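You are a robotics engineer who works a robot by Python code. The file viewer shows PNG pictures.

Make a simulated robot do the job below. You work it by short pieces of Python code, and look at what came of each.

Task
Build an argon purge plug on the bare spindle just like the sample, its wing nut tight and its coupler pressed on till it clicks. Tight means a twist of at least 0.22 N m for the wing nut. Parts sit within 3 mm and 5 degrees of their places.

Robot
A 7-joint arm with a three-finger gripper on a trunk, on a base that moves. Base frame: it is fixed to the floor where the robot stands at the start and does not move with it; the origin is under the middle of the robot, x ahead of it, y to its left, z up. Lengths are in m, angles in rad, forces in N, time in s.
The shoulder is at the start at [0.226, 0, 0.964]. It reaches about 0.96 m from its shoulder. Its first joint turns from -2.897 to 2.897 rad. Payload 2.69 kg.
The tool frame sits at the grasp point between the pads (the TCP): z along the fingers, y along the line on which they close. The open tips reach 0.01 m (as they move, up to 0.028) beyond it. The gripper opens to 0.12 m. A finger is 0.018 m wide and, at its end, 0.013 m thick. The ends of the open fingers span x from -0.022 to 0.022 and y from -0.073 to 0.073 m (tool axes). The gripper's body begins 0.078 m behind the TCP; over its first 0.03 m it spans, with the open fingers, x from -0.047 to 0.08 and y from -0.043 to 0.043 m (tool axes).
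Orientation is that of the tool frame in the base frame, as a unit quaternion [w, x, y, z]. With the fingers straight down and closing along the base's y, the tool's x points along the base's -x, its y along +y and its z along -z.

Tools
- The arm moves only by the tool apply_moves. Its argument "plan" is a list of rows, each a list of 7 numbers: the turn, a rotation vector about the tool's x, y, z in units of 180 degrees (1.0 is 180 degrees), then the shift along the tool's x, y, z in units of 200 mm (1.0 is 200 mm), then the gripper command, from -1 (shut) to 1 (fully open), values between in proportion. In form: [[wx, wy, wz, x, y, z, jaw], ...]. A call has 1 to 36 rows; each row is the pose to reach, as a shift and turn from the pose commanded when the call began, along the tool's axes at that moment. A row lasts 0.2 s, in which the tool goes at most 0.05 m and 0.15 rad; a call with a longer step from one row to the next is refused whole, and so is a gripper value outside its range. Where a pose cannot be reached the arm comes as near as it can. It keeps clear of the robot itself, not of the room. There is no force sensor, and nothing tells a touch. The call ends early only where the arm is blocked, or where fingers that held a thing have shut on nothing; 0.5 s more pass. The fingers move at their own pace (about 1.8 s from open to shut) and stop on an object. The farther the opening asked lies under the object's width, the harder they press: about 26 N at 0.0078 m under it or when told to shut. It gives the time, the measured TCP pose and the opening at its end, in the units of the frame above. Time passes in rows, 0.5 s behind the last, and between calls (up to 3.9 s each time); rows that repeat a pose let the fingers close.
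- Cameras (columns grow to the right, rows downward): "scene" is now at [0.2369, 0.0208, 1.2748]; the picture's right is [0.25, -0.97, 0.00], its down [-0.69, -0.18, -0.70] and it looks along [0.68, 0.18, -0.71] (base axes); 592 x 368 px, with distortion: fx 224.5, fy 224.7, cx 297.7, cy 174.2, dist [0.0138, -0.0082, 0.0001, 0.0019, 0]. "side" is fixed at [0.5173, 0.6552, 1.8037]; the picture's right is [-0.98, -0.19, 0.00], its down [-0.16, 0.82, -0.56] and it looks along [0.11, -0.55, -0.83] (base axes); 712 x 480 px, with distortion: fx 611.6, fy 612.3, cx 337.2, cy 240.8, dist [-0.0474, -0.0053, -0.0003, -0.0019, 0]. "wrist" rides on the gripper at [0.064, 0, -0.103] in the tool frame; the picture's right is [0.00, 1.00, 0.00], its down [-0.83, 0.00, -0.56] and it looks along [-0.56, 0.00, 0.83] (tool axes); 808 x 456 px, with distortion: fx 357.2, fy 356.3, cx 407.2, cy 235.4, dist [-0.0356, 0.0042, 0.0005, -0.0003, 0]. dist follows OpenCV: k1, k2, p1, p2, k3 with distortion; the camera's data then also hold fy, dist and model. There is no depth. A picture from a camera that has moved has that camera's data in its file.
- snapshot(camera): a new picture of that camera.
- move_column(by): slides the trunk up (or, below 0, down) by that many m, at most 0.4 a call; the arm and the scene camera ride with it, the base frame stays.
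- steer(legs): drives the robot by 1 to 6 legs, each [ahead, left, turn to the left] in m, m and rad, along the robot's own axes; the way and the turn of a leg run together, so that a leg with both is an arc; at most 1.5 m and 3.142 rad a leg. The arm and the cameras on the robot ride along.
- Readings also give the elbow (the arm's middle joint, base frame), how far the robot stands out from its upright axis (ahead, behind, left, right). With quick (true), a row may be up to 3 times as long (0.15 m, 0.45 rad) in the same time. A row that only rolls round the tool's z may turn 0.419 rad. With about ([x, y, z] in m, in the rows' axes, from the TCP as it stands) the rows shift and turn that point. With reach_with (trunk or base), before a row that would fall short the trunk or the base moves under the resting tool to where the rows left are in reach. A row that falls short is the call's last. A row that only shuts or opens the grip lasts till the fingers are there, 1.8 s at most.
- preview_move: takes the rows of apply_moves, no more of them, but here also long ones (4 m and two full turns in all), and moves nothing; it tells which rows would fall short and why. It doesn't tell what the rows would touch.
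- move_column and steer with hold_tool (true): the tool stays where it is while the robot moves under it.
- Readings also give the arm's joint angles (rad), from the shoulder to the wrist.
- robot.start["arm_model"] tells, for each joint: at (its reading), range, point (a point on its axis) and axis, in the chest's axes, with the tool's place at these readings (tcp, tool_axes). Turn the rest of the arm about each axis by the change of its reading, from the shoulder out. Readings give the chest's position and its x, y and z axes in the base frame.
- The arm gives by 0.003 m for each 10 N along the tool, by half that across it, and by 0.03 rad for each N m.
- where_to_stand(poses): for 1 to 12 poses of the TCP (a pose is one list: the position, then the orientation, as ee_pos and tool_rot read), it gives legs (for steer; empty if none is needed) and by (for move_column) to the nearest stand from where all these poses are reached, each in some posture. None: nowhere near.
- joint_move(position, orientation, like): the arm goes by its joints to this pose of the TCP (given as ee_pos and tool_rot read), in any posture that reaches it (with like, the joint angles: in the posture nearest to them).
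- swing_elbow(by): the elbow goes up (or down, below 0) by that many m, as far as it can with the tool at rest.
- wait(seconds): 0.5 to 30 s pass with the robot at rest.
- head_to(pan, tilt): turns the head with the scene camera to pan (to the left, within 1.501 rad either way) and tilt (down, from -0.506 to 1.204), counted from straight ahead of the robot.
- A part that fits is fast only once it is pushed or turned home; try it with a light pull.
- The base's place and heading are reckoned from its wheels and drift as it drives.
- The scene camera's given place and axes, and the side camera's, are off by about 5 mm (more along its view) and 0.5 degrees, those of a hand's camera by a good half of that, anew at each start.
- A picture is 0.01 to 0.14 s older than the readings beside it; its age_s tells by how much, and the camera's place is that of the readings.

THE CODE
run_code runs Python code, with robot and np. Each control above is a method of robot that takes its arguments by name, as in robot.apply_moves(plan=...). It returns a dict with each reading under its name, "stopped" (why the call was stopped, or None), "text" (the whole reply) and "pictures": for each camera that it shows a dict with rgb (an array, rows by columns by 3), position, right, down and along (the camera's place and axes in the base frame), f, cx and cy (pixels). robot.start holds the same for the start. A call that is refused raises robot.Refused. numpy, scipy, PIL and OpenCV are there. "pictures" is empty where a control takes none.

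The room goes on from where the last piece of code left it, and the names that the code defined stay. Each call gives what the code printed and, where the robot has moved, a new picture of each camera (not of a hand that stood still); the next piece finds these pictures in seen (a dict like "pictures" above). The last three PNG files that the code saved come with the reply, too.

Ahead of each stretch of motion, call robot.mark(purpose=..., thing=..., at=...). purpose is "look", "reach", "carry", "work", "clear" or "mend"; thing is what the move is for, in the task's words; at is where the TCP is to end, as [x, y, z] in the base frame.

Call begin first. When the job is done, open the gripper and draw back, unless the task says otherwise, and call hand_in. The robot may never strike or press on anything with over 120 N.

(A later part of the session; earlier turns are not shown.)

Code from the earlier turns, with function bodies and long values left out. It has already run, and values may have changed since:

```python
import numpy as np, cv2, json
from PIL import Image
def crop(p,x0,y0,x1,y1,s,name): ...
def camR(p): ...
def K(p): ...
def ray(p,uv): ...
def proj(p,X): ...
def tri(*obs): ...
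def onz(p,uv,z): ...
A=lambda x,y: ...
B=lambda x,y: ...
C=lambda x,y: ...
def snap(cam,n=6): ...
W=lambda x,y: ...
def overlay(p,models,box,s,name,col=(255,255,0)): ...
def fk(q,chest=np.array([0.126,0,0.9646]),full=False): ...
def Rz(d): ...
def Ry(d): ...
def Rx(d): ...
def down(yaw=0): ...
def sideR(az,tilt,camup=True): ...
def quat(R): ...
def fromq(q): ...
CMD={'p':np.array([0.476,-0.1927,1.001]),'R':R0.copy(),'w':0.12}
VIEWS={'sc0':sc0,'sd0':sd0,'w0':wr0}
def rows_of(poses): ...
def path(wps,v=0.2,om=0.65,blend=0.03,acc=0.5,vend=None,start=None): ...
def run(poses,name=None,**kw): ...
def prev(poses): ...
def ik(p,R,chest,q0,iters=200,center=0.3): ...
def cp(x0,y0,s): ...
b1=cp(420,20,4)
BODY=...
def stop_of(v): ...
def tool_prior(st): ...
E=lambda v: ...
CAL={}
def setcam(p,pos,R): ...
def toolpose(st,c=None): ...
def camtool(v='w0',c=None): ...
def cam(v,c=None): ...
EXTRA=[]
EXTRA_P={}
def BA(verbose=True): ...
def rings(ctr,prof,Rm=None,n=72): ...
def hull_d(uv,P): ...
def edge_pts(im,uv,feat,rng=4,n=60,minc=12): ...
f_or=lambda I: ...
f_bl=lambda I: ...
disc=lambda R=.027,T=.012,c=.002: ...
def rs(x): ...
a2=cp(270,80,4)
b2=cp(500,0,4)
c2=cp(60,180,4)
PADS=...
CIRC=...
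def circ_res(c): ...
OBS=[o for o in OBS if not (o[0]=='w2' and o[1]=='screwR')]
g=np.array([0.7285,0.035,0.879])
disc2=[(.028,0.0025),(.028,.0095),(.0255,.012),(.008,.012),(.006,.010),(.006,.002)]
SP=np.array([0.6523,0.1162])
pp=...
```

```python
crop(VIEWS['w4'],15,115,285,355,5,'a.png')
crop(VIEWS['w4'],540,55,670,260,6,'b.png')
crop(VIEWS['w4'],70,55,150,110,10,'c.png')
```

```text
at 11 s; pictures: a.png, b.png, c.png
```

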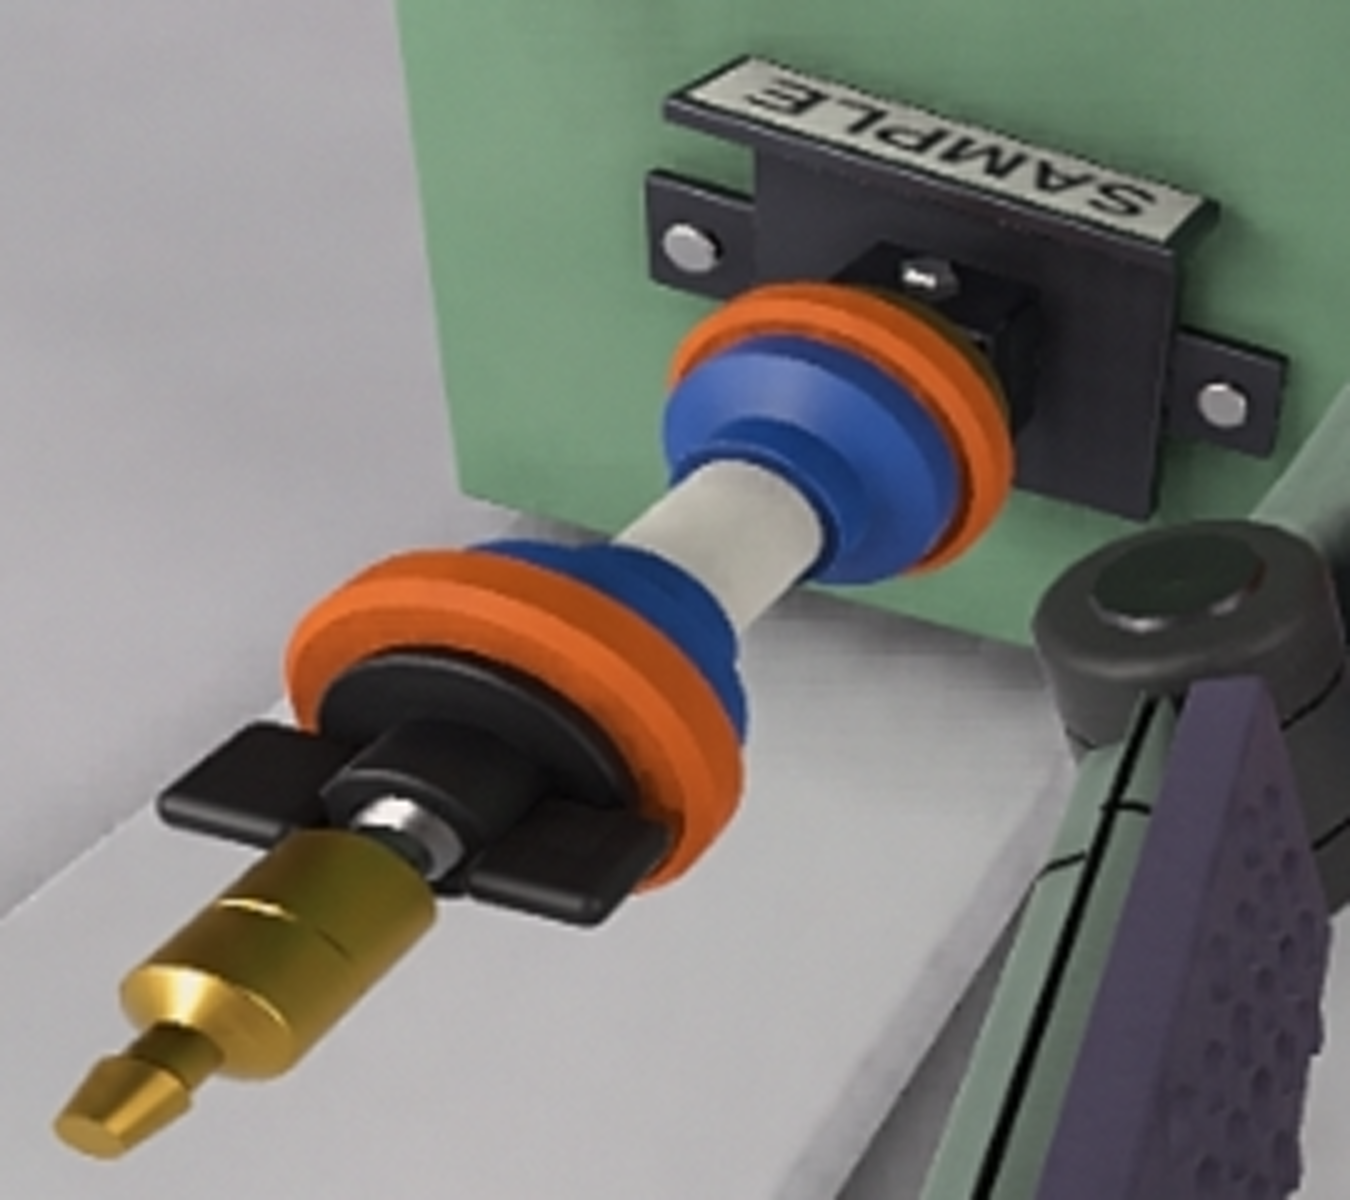

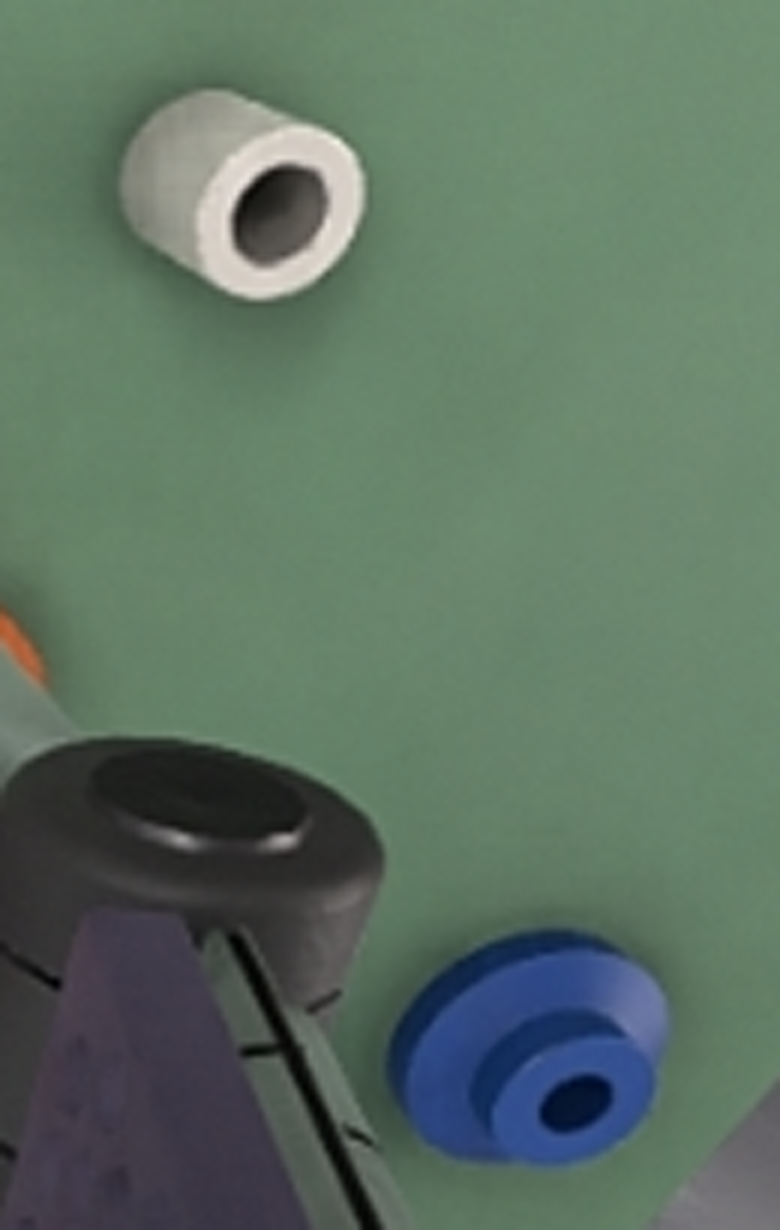

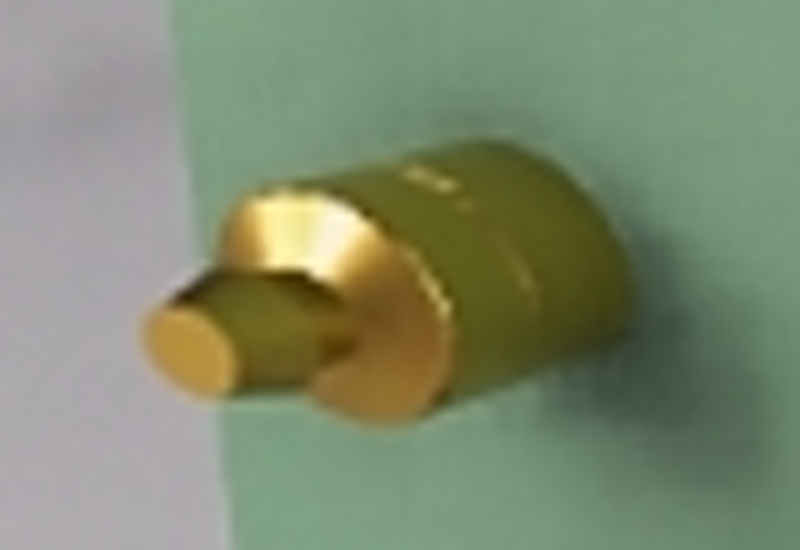

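```python
a4=cp(270,20,4); s4=cp(15,115,5); b4=cp(540,55,6); c4=cp(70,55,10); d4=cp(270,120,7); e4=cp(265,75,9); a3=cp(270,80,4)
OBS+=[('w4','screwR',a4(319,176),.3),('w4','screwL',a4(780,346),.3),('w4','s_screwR',s4(689,247),.3),('w4','s_screwL',s4(1221,405),.3),('w4','s_top',s4(89,1136),.4),('w4','spacer',b4(281,213),.3),('w4','cone_near',b4(575,1101),.3),('w4','coupler',c4(190,352),.3),
('w3','s_screwL',a3(130,884),.4),('w3','s_screwR',(68.3,241),.7),('sc4','screwL',e4(192,970),.3),('sc4','screwR',e4(511,1031),.3)]
CIRC+=[('w4','sp_flange','rf',[a4(*u) for u in [(440,297),(672,297),(556,179),(470,218),(640,215),(458,364),(654,364)]])]
BODY+=[('sd4',-1,1,d4(237,311)),('sd4',1,1,d4(420,293)),('sd4',-1,0,d4(245,436)),('sd4',1,0,d4(423,417))]
PADS+=[('w4',0,1,-1,a4(255,566)),('w4',1,1,1,a4(848,436)),('w4',-1,-1,1,a4(800,843))]
BA()
def planept(p,uvs,X,n):
    u=cv2.undistortPoints(np.array([uvs],float),K(p),np.array(p['dist'],float)).reshape(-1,2)
    d=np.c_[u,np.ones(len(u))]@camR(p); return p['position']+d*(((X-p['position'])@n)/(d@n))[:,None]
def circfit(Q):
    s=np.linalg.lstsq(np.c_[2*Q[:,:2],np.ones(len(Q))],(Q[:,:2]**2).sum(1),rcond=None)[0]; return s[:2],np.sqrt(s[2]+s[0]**2+s[1]**2)
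ct=camtool('w4')
top=[a4(*u) for u in [(548,436),(277,670),(821,670),(400,475),(700,478),(310,560),(790,568)]]
hole=[a4(*u) for u in [(550,630),(550,749),(483,690),(615,690)]]
outer=[a4(*u) for u in [(548,396),(552,927),(400,886),(700,889),(300,793),(400,430),(690,425)]]
for z in(.016,.018,.020):
    print(z,[circfit(planept(ct,u,np.array([0,0,z+dz]),np.array([0,0,1.]))) for u,dz in((top,0),(hole,.0025),(outer,.0025))])
tp,tR=toolpose('4'); print(tp,tp-CMD['p'],'spindle tip in tool',tR.T@(CAL['Psp_top']-tp))
```

```text
big w1 discR2 [ 0.3866 -1.9534]
  pad w0 0 1 [-1.204   0.0663]
  pad w0 1 1 [-0.2567 -1.2208]
cost 45.09403578632852 187
Pcone_far [0.8174 0.392  0.8704] +- [0.0009 0.0009 0.0011]
Pcone_near [0.7153 0.3904 0.8704] +- [0.0007 0.0008 0.001 ]
Pcoupler [ 0.7286 -0.1239  0.8881] +- [0.0005 0.0004 0.0008]
PdiscL [0.6988 0.2461 0.8598] +- [0.0007 0.0007 0.0009]
PdiscR [ 0.6825 -0.0057  0.8598] +- [0.0006 0.0005 0.0009]
PdiscR2 [0.7289 0.0359 0.8598] +- [0.0005 0.0003 0.0009]
Pnut [0.7585 0.0992 0.8672] +- [0.0013 0.001  0.0018]
Pplc [0.6869 0.0784 0.8526] +- [0.0005 0.0008 0.0018]
Ps_screwL [0.802  0.0071 0.8553] +- [0.0006 0.0003 0.0008]
Ps_screwR [ 0.8009 -0.0971  0.8553] +- [0.0006 0.0004 0.0008]
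Ps_top [ 0.8003 -0.0444  1.0579] +- [0.0012 0.0009 0.001 ]
PscrewL [0.6535 0.169  0.8553] +- [0.0004 0.0004 0.0008]
PscrewR [0.6525 0.0649 0.8553] +- [0.0004 0.0003 0.0008]
Psp_flange [0.6531 0.117  0.8936] +- [0.0004 0.0003 0.0008]
Psp_top [0.6531 0.117  1.0312] +- [0.0004 0.0004 0.0012]
Pspacer [0.6054 0.2508 0.8786] +- [0.0005 0.0006 0.001 ]
Ptabc [0.6636 0.0559 0.8512] +- [0.0004 0.0005 0.0015]
T0 [ 0.0001  0.     -0.0001 -0.0007 -0.0001 -0.0004] +- [0.0004 0.0004 0.0004 0.0013 0.0012 0.0011]
T1 [ 0.0008  0.0004  0.0004  0.0013 -0.0005  0.0009] +- [0.0003 0.0003 0.0003 0.0013 0.0012 0.0011]
T2 [ 0.     -0.0002 -0.0003  0.0004  0.0004 -0.0004] +- [0.0003 0.0003 0.0003 0.0013 0.0014 0.0011]
T3 [-0.0005 -0.0004 -0.     -0.0004  0.0002 -0.0008] +- [0.0004 0.0003 0.0003 0.0014 0.0015 0.0015]
T4 [-0.0003  0.0001  0.0001  0.      0.0005 -0.0001] +- [0.0003 0.0003 0.0003 0.0011 0.0012 0.001 ]
body [ 0.0169  0.0428 -0.0923 -0.1285] +- [0.0001 0.0008 0.0014 0.0015]
pad [ 0.0129  0.0089 -0.    ] +- [0.0001 0.0001 0.0002]
rf [0.0221] +- [0.0001]
sc [-0.0008  0.0022  0.0031  0.0065  0.0071 -0.0009] +- [0.0017 0.0021 0.0013 0.0032 0.0025 0.0019]
sd [ 0.0015  0.0028 -0.0011  0.0043 -0.0011 -0.0005] +- [0.0016 0.0022 0.0023 0.0019 0.0016 0.0014]
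tipw0 [0.0099] +- [0.0005]
tipw1 [0.0236] +- [0.0006]
tipw2 [0.025] +- [0.0006]
tipw4 [0.027] +- [0.0006]
w [ 0.0004  0.0016  0.005   0.0005 -0.0022  0.0074] +- [0.0002 0.0004 0.0006 0.0016 0.0015 0.001 ]
0.016 [(array([0.0001, 0.0004]), np.float64(0.02467191658315111)), (array([0.0002, 0.0005]), np.float64(0.006117573592268156)), (array([0.0004, 0.0009]), np.float64(0.027056048209559504))]
0.018 [(array([-0.001 ,  0.0004]), np.float64(0.025097255875983104)), (array([-0.0008,  0.0005]), np.float64(0.006220814612829025)), (array([-0.0006,  0.0009]), np.float64(0.027512649832305766))]
0.02 [(array([-0.002 ,  0.0004]), np.float64(0.025522595168815134)), (array([-0.0018,  0.0005]), np.float64(0.006324055633389898)), (array([-0.0017,  0.0009]), np.float64(0.02796925145505202))]
[0.6519 0.1158 1.0775] [ 0.0001  0.0006 -0.0005] spindle tip in tool [-0.0014  0.0009  0.0463]
at 11 s; pictures: none, as the robot has not moved
```

```python
xy=CMD['p'][:2]+[0.0003,0.0004]
r=run(path([((*xy,1.040),down(18),.049)],v=.06),'5')
overlay(cam('w5'),[((*CAL['Psp_top'][:2],0),[(.004,1.029),(.003,1.031)])],(350,140,470,240),10,'a.png')
```

```text
5 rows 4 stopped None | cmd [0.6521 0.1156 1.04  ] err [-0.0006  0.0008  0.0003] rot err [-0.0017 -0.0023  0.0033] grip 0.055
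   q [0.74, 2.002, -1.248, 1.791, 2.068, -1.766, 0.852] elbow [0.4879, -0.1942, 1.1912] chest z 1.0307 t 12.0
at 12 s; pictures: scene, wrist, side, a.png
```

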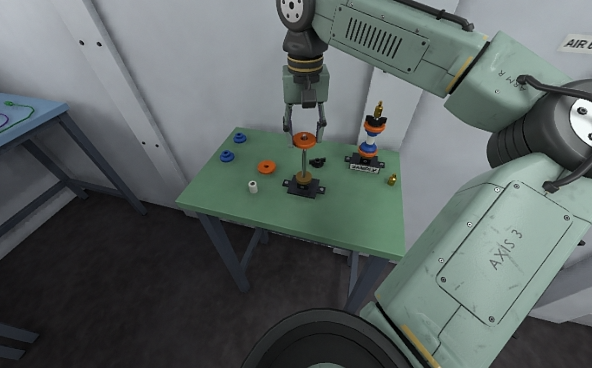

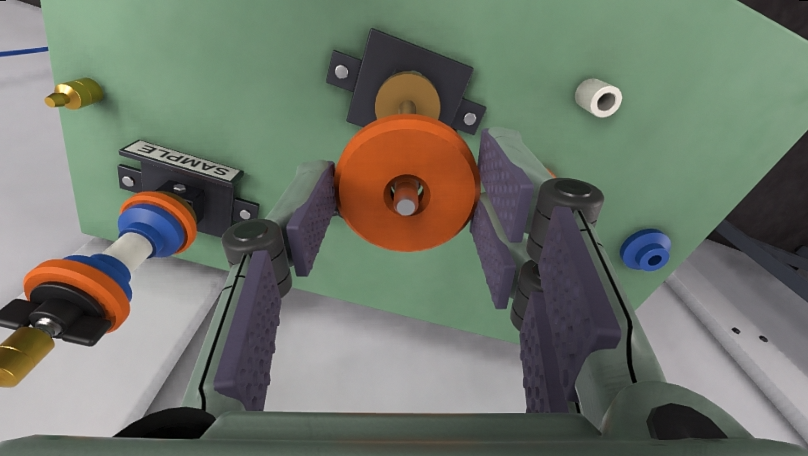

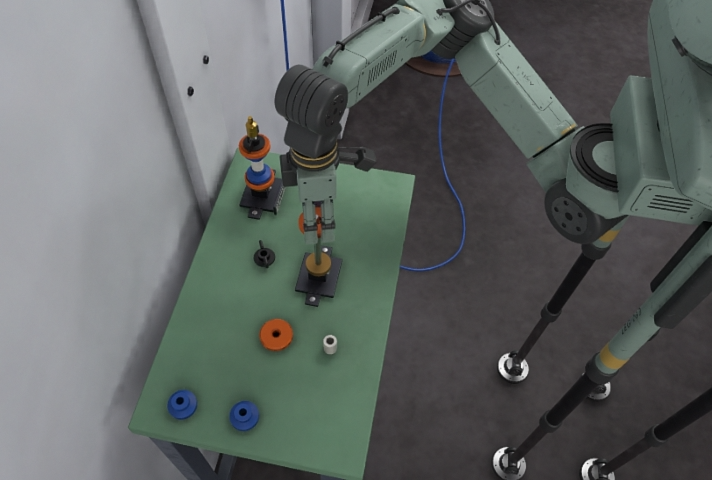

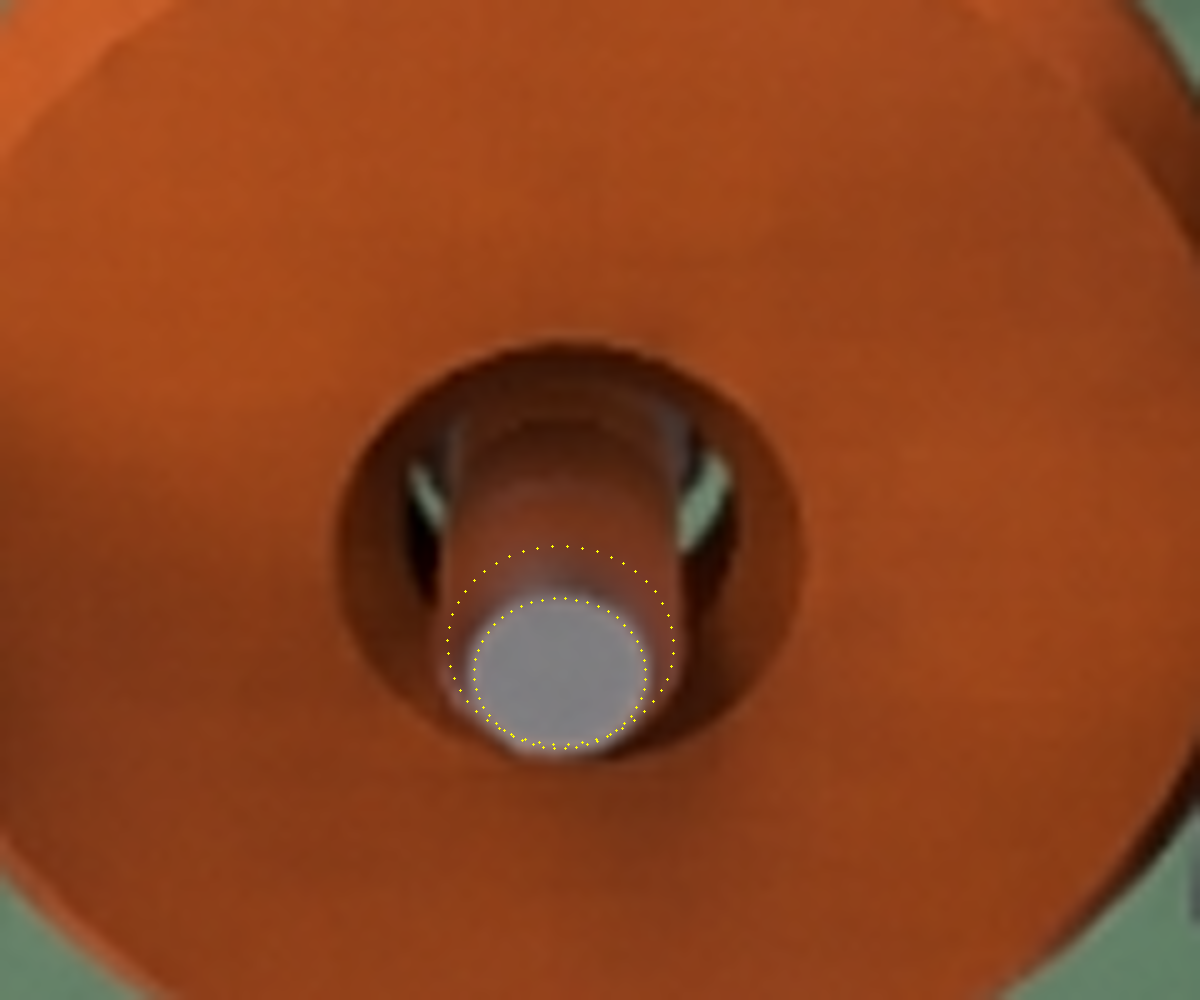

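```python
a5=cp(350,140,10); OBS+=[('w5','sp_top',a5(558,676),.3)]
xy=xy+[0.0001,-0.0003]
pp=path([((*xy,0.961),down(18),.049)],v=.09)
r=run(pp,None)
robot.mark(purpose='clear',thing='first orange seal disc',at=[*xy.tolist(),0.961])
r=run([((*xy,0.961),down(18),.064)],'6')
crop(VIEWS['w6'],270,20,560,280,4,'a.png')
```

```text
None rows 6 stopped None | cmd [0.6522 0.1153 0.961 ] err [-0.0006 -0.0002  0.0022] rot err [ 0.0003 -0.002   0.0033] grip 0.055
   q [0.761, 1.904, -1.356, 1.922, 1.955, -1.648, 0.894] elbow [0.4923, -0.2086, 1.1582] chest z 1.0316 t 13.6
6 rows 1 stopped None | cmd [0.6522 0.1153 0.961 ] err [-0.0006 -0.0003  0.0021] rot err [ 0.0003 -0.002   0.0033] grip 0.0641
   q [0.761, 1.904, -1.356, 1.922, 1.955, -1.648, 0.894] elbow [0.4923, -0.2086, 1.1582] chest z 1.0316 t 14.1
at 14 s; pictures: scene, wrist, side, a.png
```

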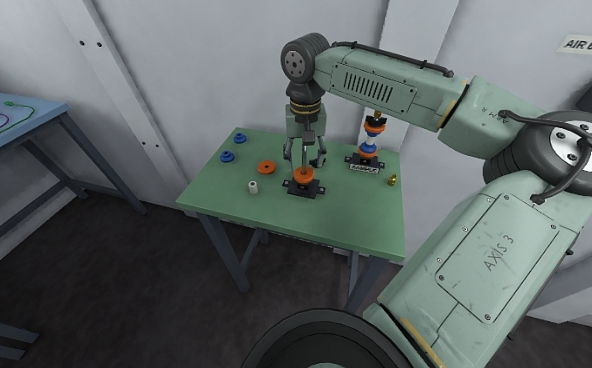

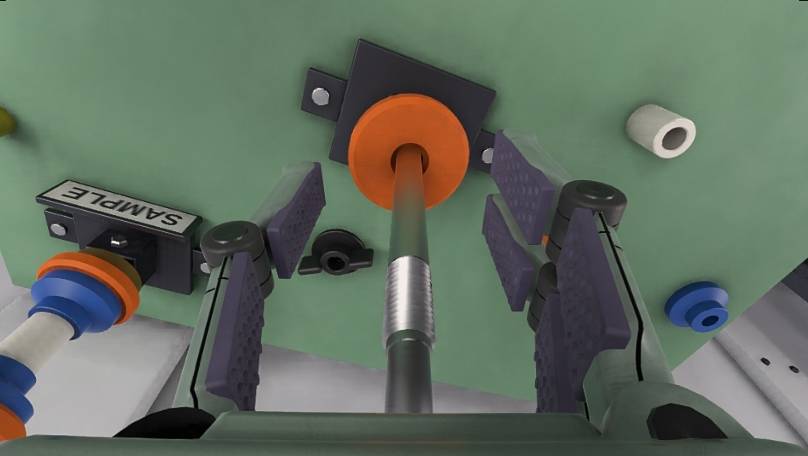

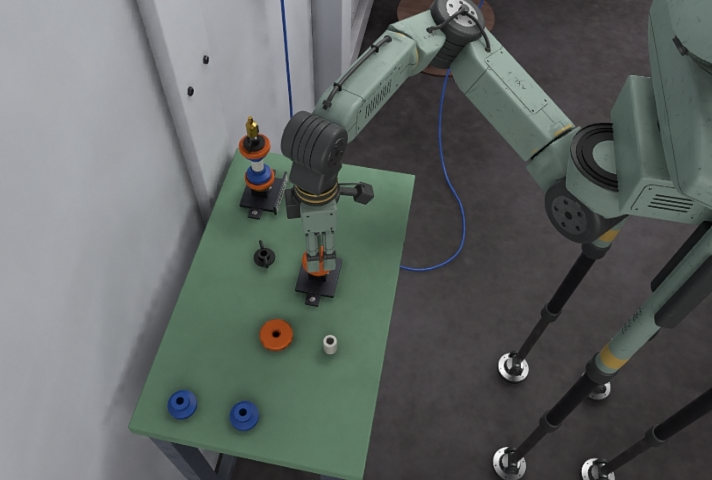

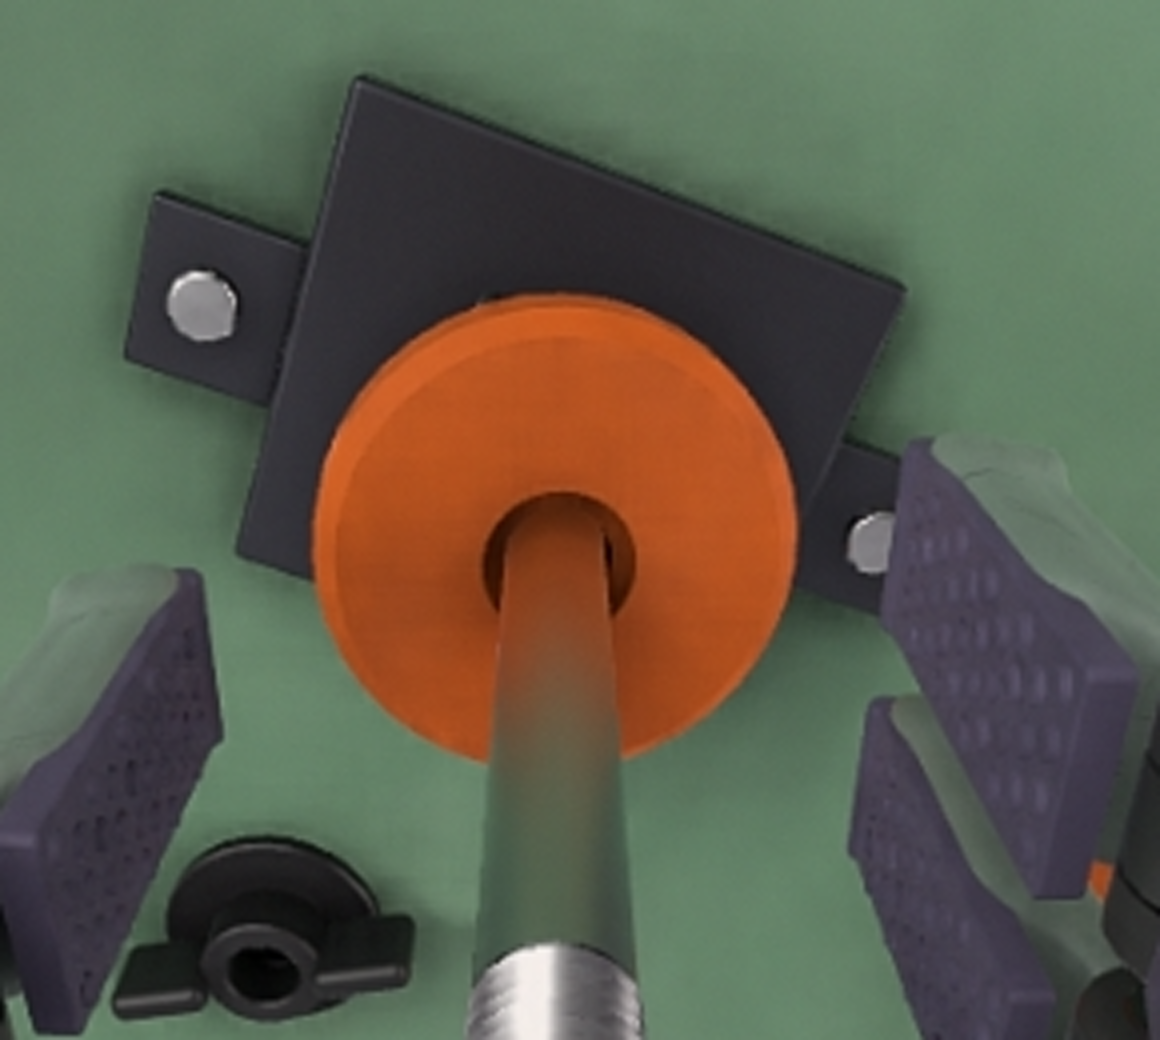

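```python
a6=cp(270,20,4)
OBS+=[('w6','screwR',a6(202,306),.3),('w6','nut',a6(265,972),.5),('w6','screwL',a6(878,543),.8)]
w6=snap('wrist',6); VIEWS['w6']['rgb']=w6['rgb']
p=cam('w6')
a=overlay(p,[((*CAL['Psp_top'][:2],0),[(.005,z) for z in (.985,.990,1.010,1.015)])],(370,235,450,375),8,None)
b=overlay(p,[],(370,235,450,375),8,None)
Image.fromarray(np.hstack([a,b])).save('a.png')
zt=0.8485
cone=[(0.023,0),(0.023,0.008),(0.014,0.014),(0.014,0.023),(.006,.023)]
a=overlay(p,[((*CAL['Pcone_near'][:2],zt),cone)],(655,270,740,345),9,None); b=overlay(p,[],(655,270,740,345),9,None)
a2_=overlay(p,[((*CAL['Pspacer'][:2],zt),[(.0105,0),(.0105,.03),(.006,.03)])],(620,95,705,170),9,None); b2_=overlay(p,[],(620,95,705,170),9,None)
Image.fromarray(np.vstack([np.hstack([a,b]),np.hstack([a2_,b2_])])).save('b.png')
im=(255*(w6['rgb']/255.)**.55).astype(np.uint8); crop(im,290,220,385,290,12,'c.png')
```

```text
at 14 s; pictures: a.png, b.png, c.png
```

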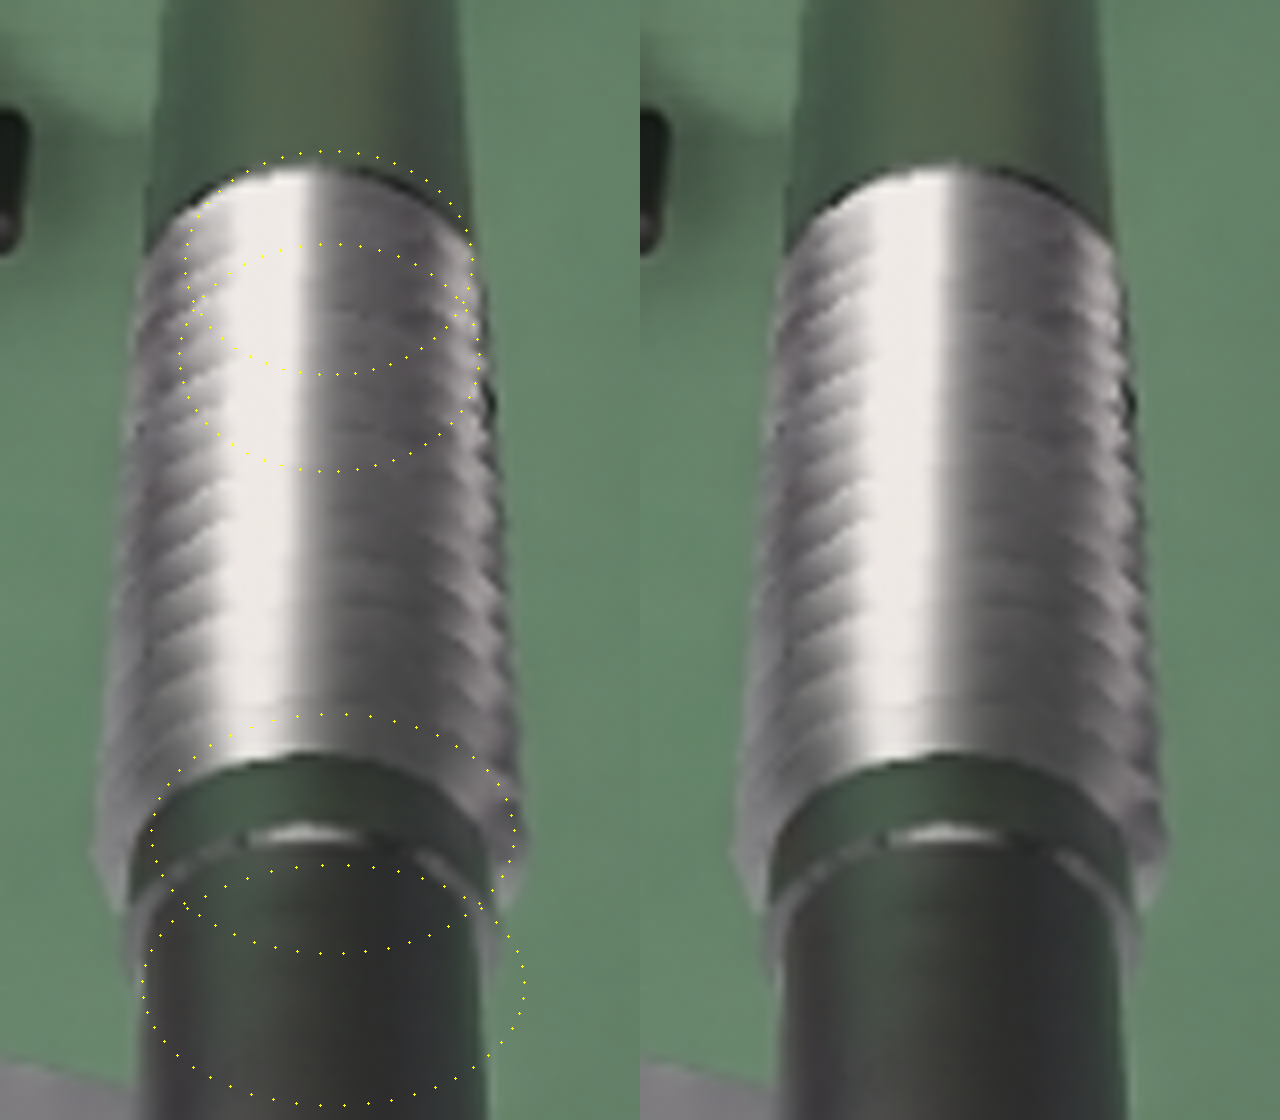

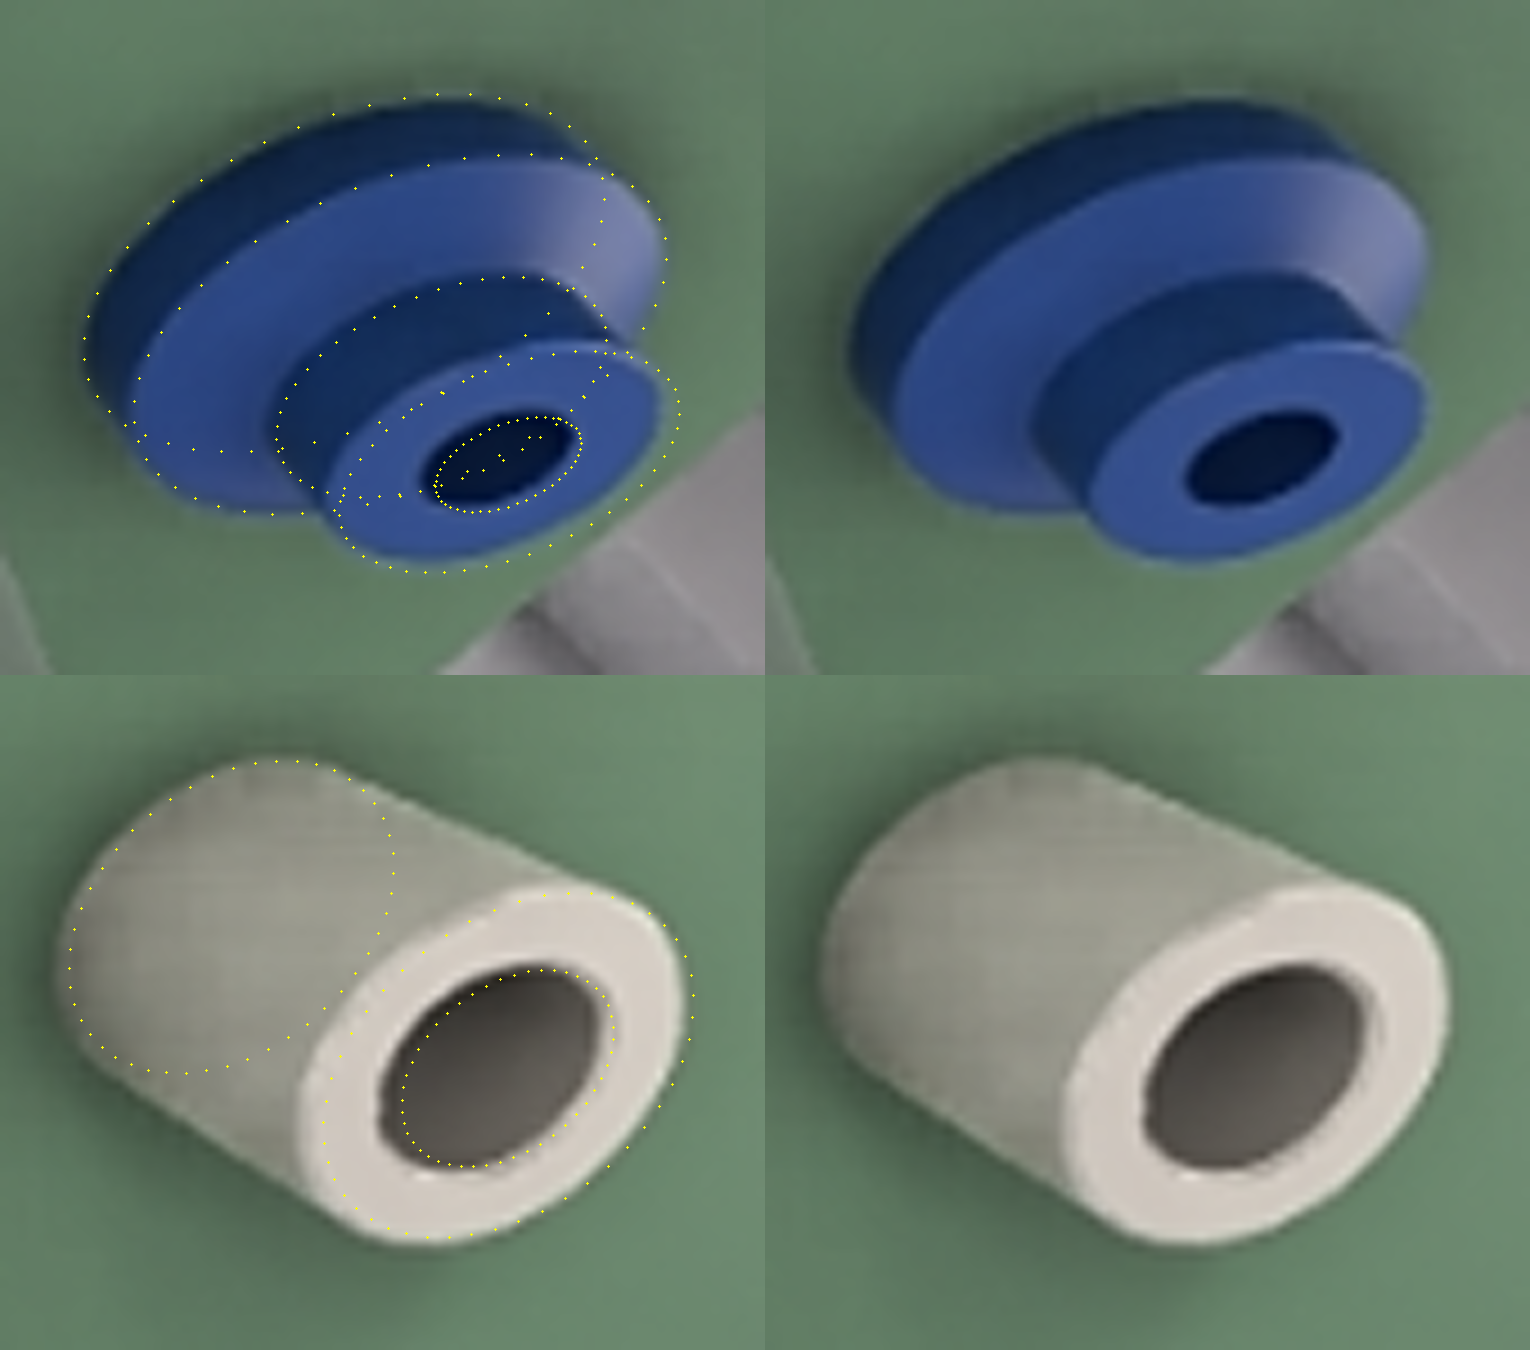

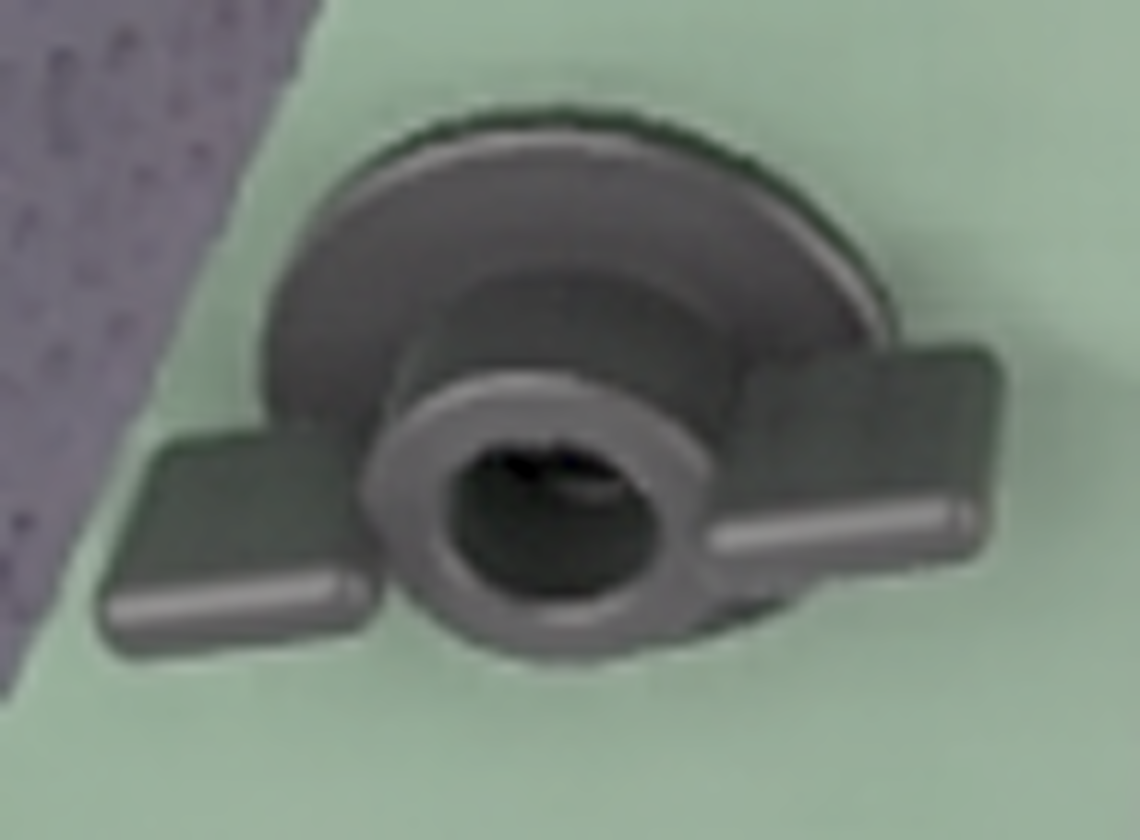

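```python
OBS=[o for o in OBS if not(o[0]=='w6' and o[1]=='nut')]
OBS+=[('w6','cone_near',cp(655,270,9)(495,456),.4),('w6','spacer',cp(620,95,9)(492,1067-675),.4),('w6','nut',cp(290,220,12)(555,520),.4)]
BA(False)
for k in('cone_near','cone_far','spacer','nut','sp_top','sp_flange','screwR'): print(k,CAL['P'+k])
for st in '123456': print(st,toolpose(st)[0]-VIEWS['w'+st]['cmd'][0])
OFF=np.mean([toolpose(st)[0]-VIEWS['w'+st]['cmd'][0] for st in '123456'],0); print(OFF)
cn=CAL['Pcone_near']; g=np.array([cn[0],cn[1],cn[2]-.007+.028])-OFF
u=Rz(18)@[1,0,0]
robot.mark(purpose='reach',thing='lower blue cone',at=g.tolist())
pp=path([(CMD['p']+u*.052+[0,0,.018],down(18),.064),(g+[0,-.02,.05],down(18),.046),(g+[0,0,.02],down(18),.046)],v=.2,blend=.025)
print(np.array([down(18).T@(CAL['Psp_top']-p[0]) for p in pp[:6]]))
prev(pp)
```

```text
big w1 discR2 [ 0.4018 -1.9812]
  pad w0 0 1 [-1.2109  0.0677]
  pad w0 1 1 [-0.2527 -1.2283]
cost 48.53071707650935 199
w [ 0.0005  0.0016  0.005   0.0007 -0.0021  0.0074] +- [0.0002 0.0004 0.0006 0.0016 0.0014 0.001 ]
cone_near [0.7153 0.3901 0.8706]
cone_far [0.8173 0.3917 0.8706]
spacer [0.6055 0.2506 0.8783]
nut [0.7579 0.0985 0.8653]
sp_top [0.6531 0.1169 1.0311]
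sp_flange [0.6531 0.1169 0.8936]
screwR [0.6525 0.0647 0.8554]
1 [0.0014 0.0002 0.001 ]
2 [0.     0.0005 0.0005]
3 [ 0.0001 -0.0003  0.0004]
4 [ 0.0001  0.0005 -0.0005]
5 [0.0002 0.0011 0.0003]
6 [-0.001  -0.0002  0.0017]
[0.0001 0.0003 0.0006]
[[ 0.0087  0.0013 -0.0666]
 [ 0.0366  0.0002 -0.0573]
 [ 0.0598 -0.0222 -0.0561]
 [ 0.0739 -0.0587 -0.0623]
 [ 0.0881 -0.0951 -0.0686]
 [ 0.1023 -0.1316 -0.0748]]
every row is in reach
at 14 s; pictures: scene, wrist, side
```

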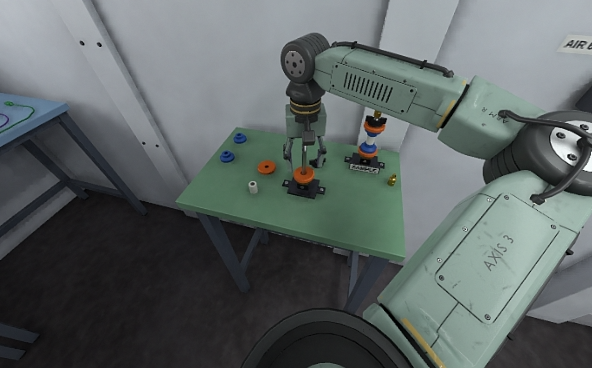

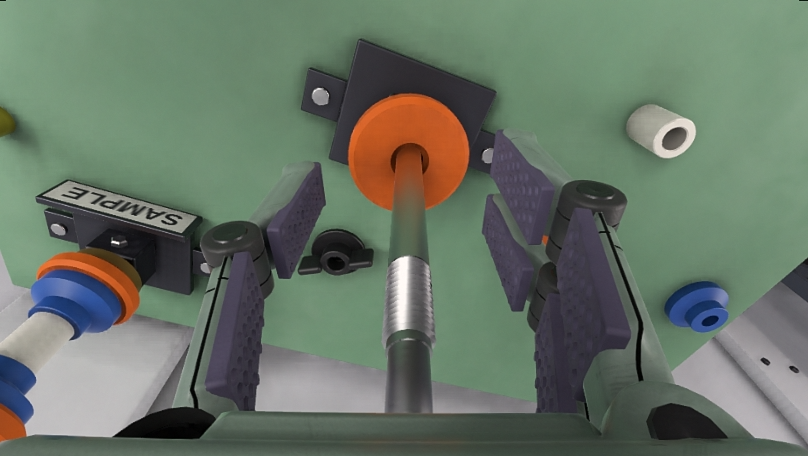

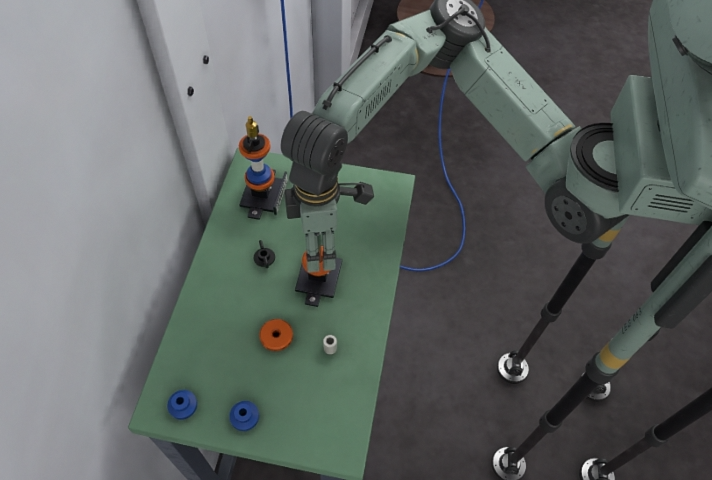

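```python
r=run(pp,'7')
cone=[(0.023,0),(0.023,0.008),(0.0142,0.013),(0.0142,0.022),(.0063,.022)]
overlay(cam('w7'),[((*CAL['Pcone_near'][:2],zt),cone),((*CAL['Pcone_far'][:2],zt),cone)],(270,90,520,380),4,'a.png')
crop(VIEWS['sc7'],190,40,430,210,5,'b.png')
```

```text
7 rows 11 stopped None | cmd [0.7151 0.3898 0.911 ] err [-0.0009  0.0015 -0.0006] rot err [-0.0026  0.0036  0.0033] grip 0.0467
   q [-0.073, 1.817, -1.611, 1.182, 1.815, -1.628, 0.941] elbow [0.5712, 0.0623, 1.1185] chest z 1.0311 t 16.8
at 17 s; pictures: scene, wrist, side, a.png, b.png
```

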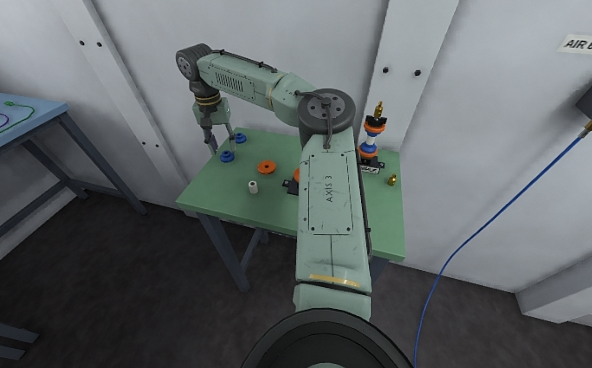

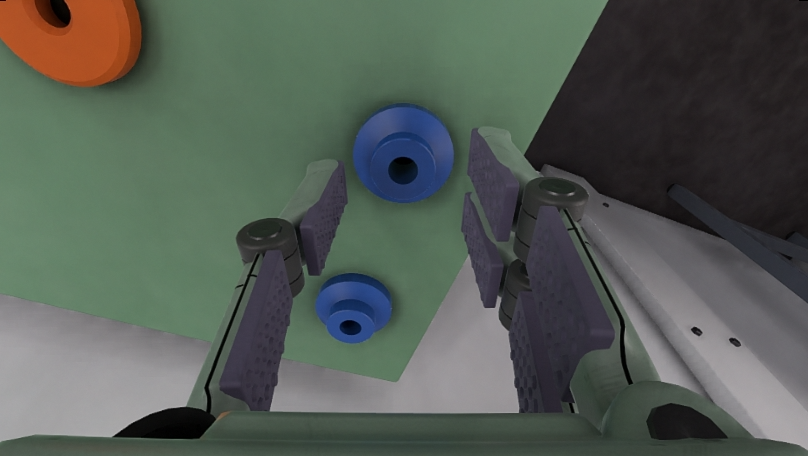

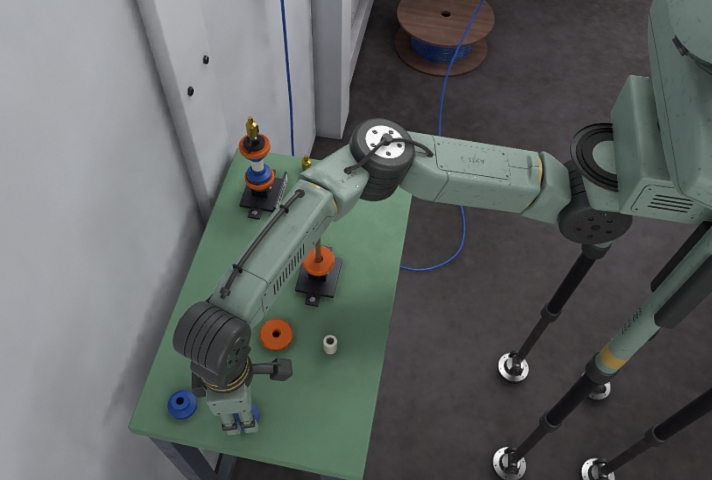

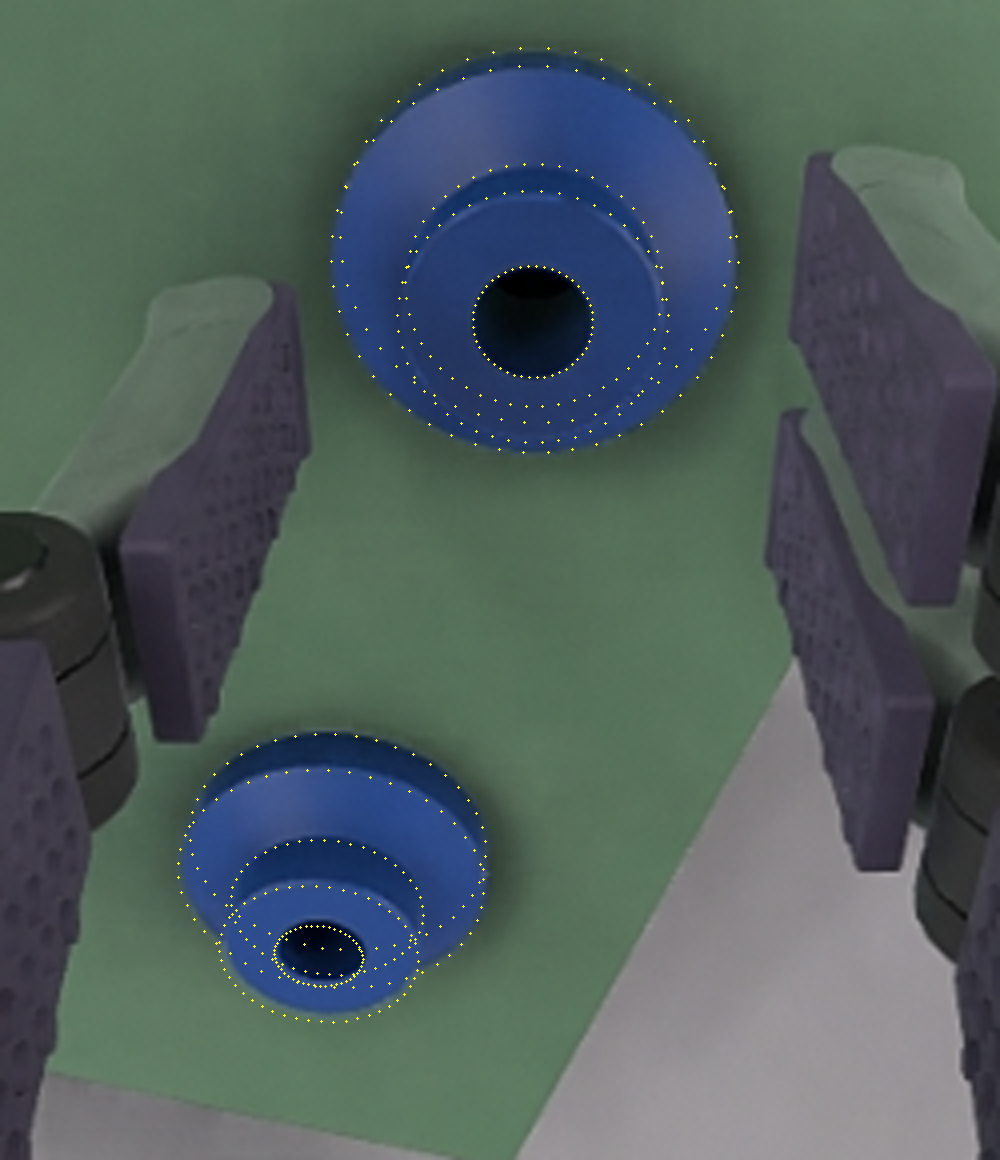

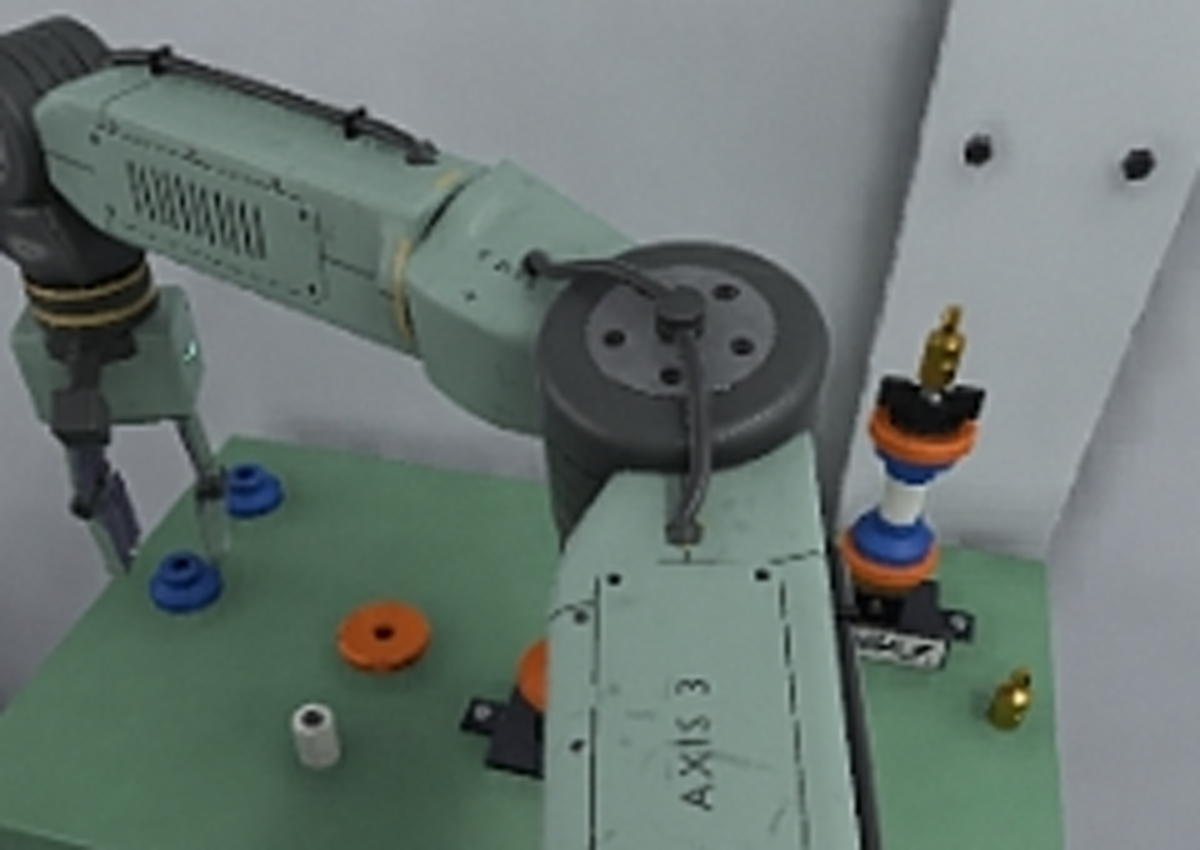

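```python
a7=cp(270,90,4)
OBS+=[('w7','cone_near',a7(533,322),.3),('w7','cone_far',a7(321,949),.3)]
tp,tR=toolpose('7'); c_=onz(cam('w7'),a7(533,322),.8706); d=c_-(tp+tR@[0,0,.024]); print(d)
g=np.r_[CMD['p'][:2]+d[:2]-0.0003*(Rz(18)@[0,1,0])[:2],0.8912]
r=run(path([(g,down(18),0.04)],v=.06)+[(g,down(18),0.021)],'8')
if 0.024<r['grip_width']<0.031:
    robot.mark(purpose='carry',thing='lower blue cone',at=[0.6531,0.1166,0.96])
    SP=CAL['Psp_top'][:2].copy(); xy=SP-OFF[:2]-0.0003*(Rz(18)@[0,1,0])[:2]
    pp=path([(g+[0,-.003,.06],down(18),.021),((xy[0]+.012,xy[1]+.06,1.095),down(18),.021),((*xy,1.087),down(18),.021)],v=.2,blend=.04)
    r=run(pp,'9')
    crop(VIEWS['w9'],320,20,500,240,5,'a.png')
    crop(VIEWS['sc9'],275,85,335,165,12,'b.png')
```

```text
[ 0.0005 -0.0012 -0.0157]
8 rows 4 stopped None | cmd [0.7157 0.3884 0.8912] err [-0.0001  0.0011  0.0024] rot err [-0.0023  0.0017  0.0033] grip 0.0266
   q [-0.059, 1.805, -1.639, 1.208, 1.815, -1.592, 0.946] elbow [0.5727, 0.0564, 1.1129] chest z 1.0312 t 18.8
9 rows 13 stopped None | cmd [0.6531 0.1163 1.087 ] err [0.0005 0.0016 0.0001] rot err [-0.0026  0.0036  0.0053] grip 0.0266
   q [0.705, 2.026, -1.178, 1.688, 2.094, -1.866, 0.836] elbow [0.4898, -0.1796, 1.2025] chest z 1.0312 t 21.9
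at 22 s; pictures: scene, wrist, side, a.png, b.png
```

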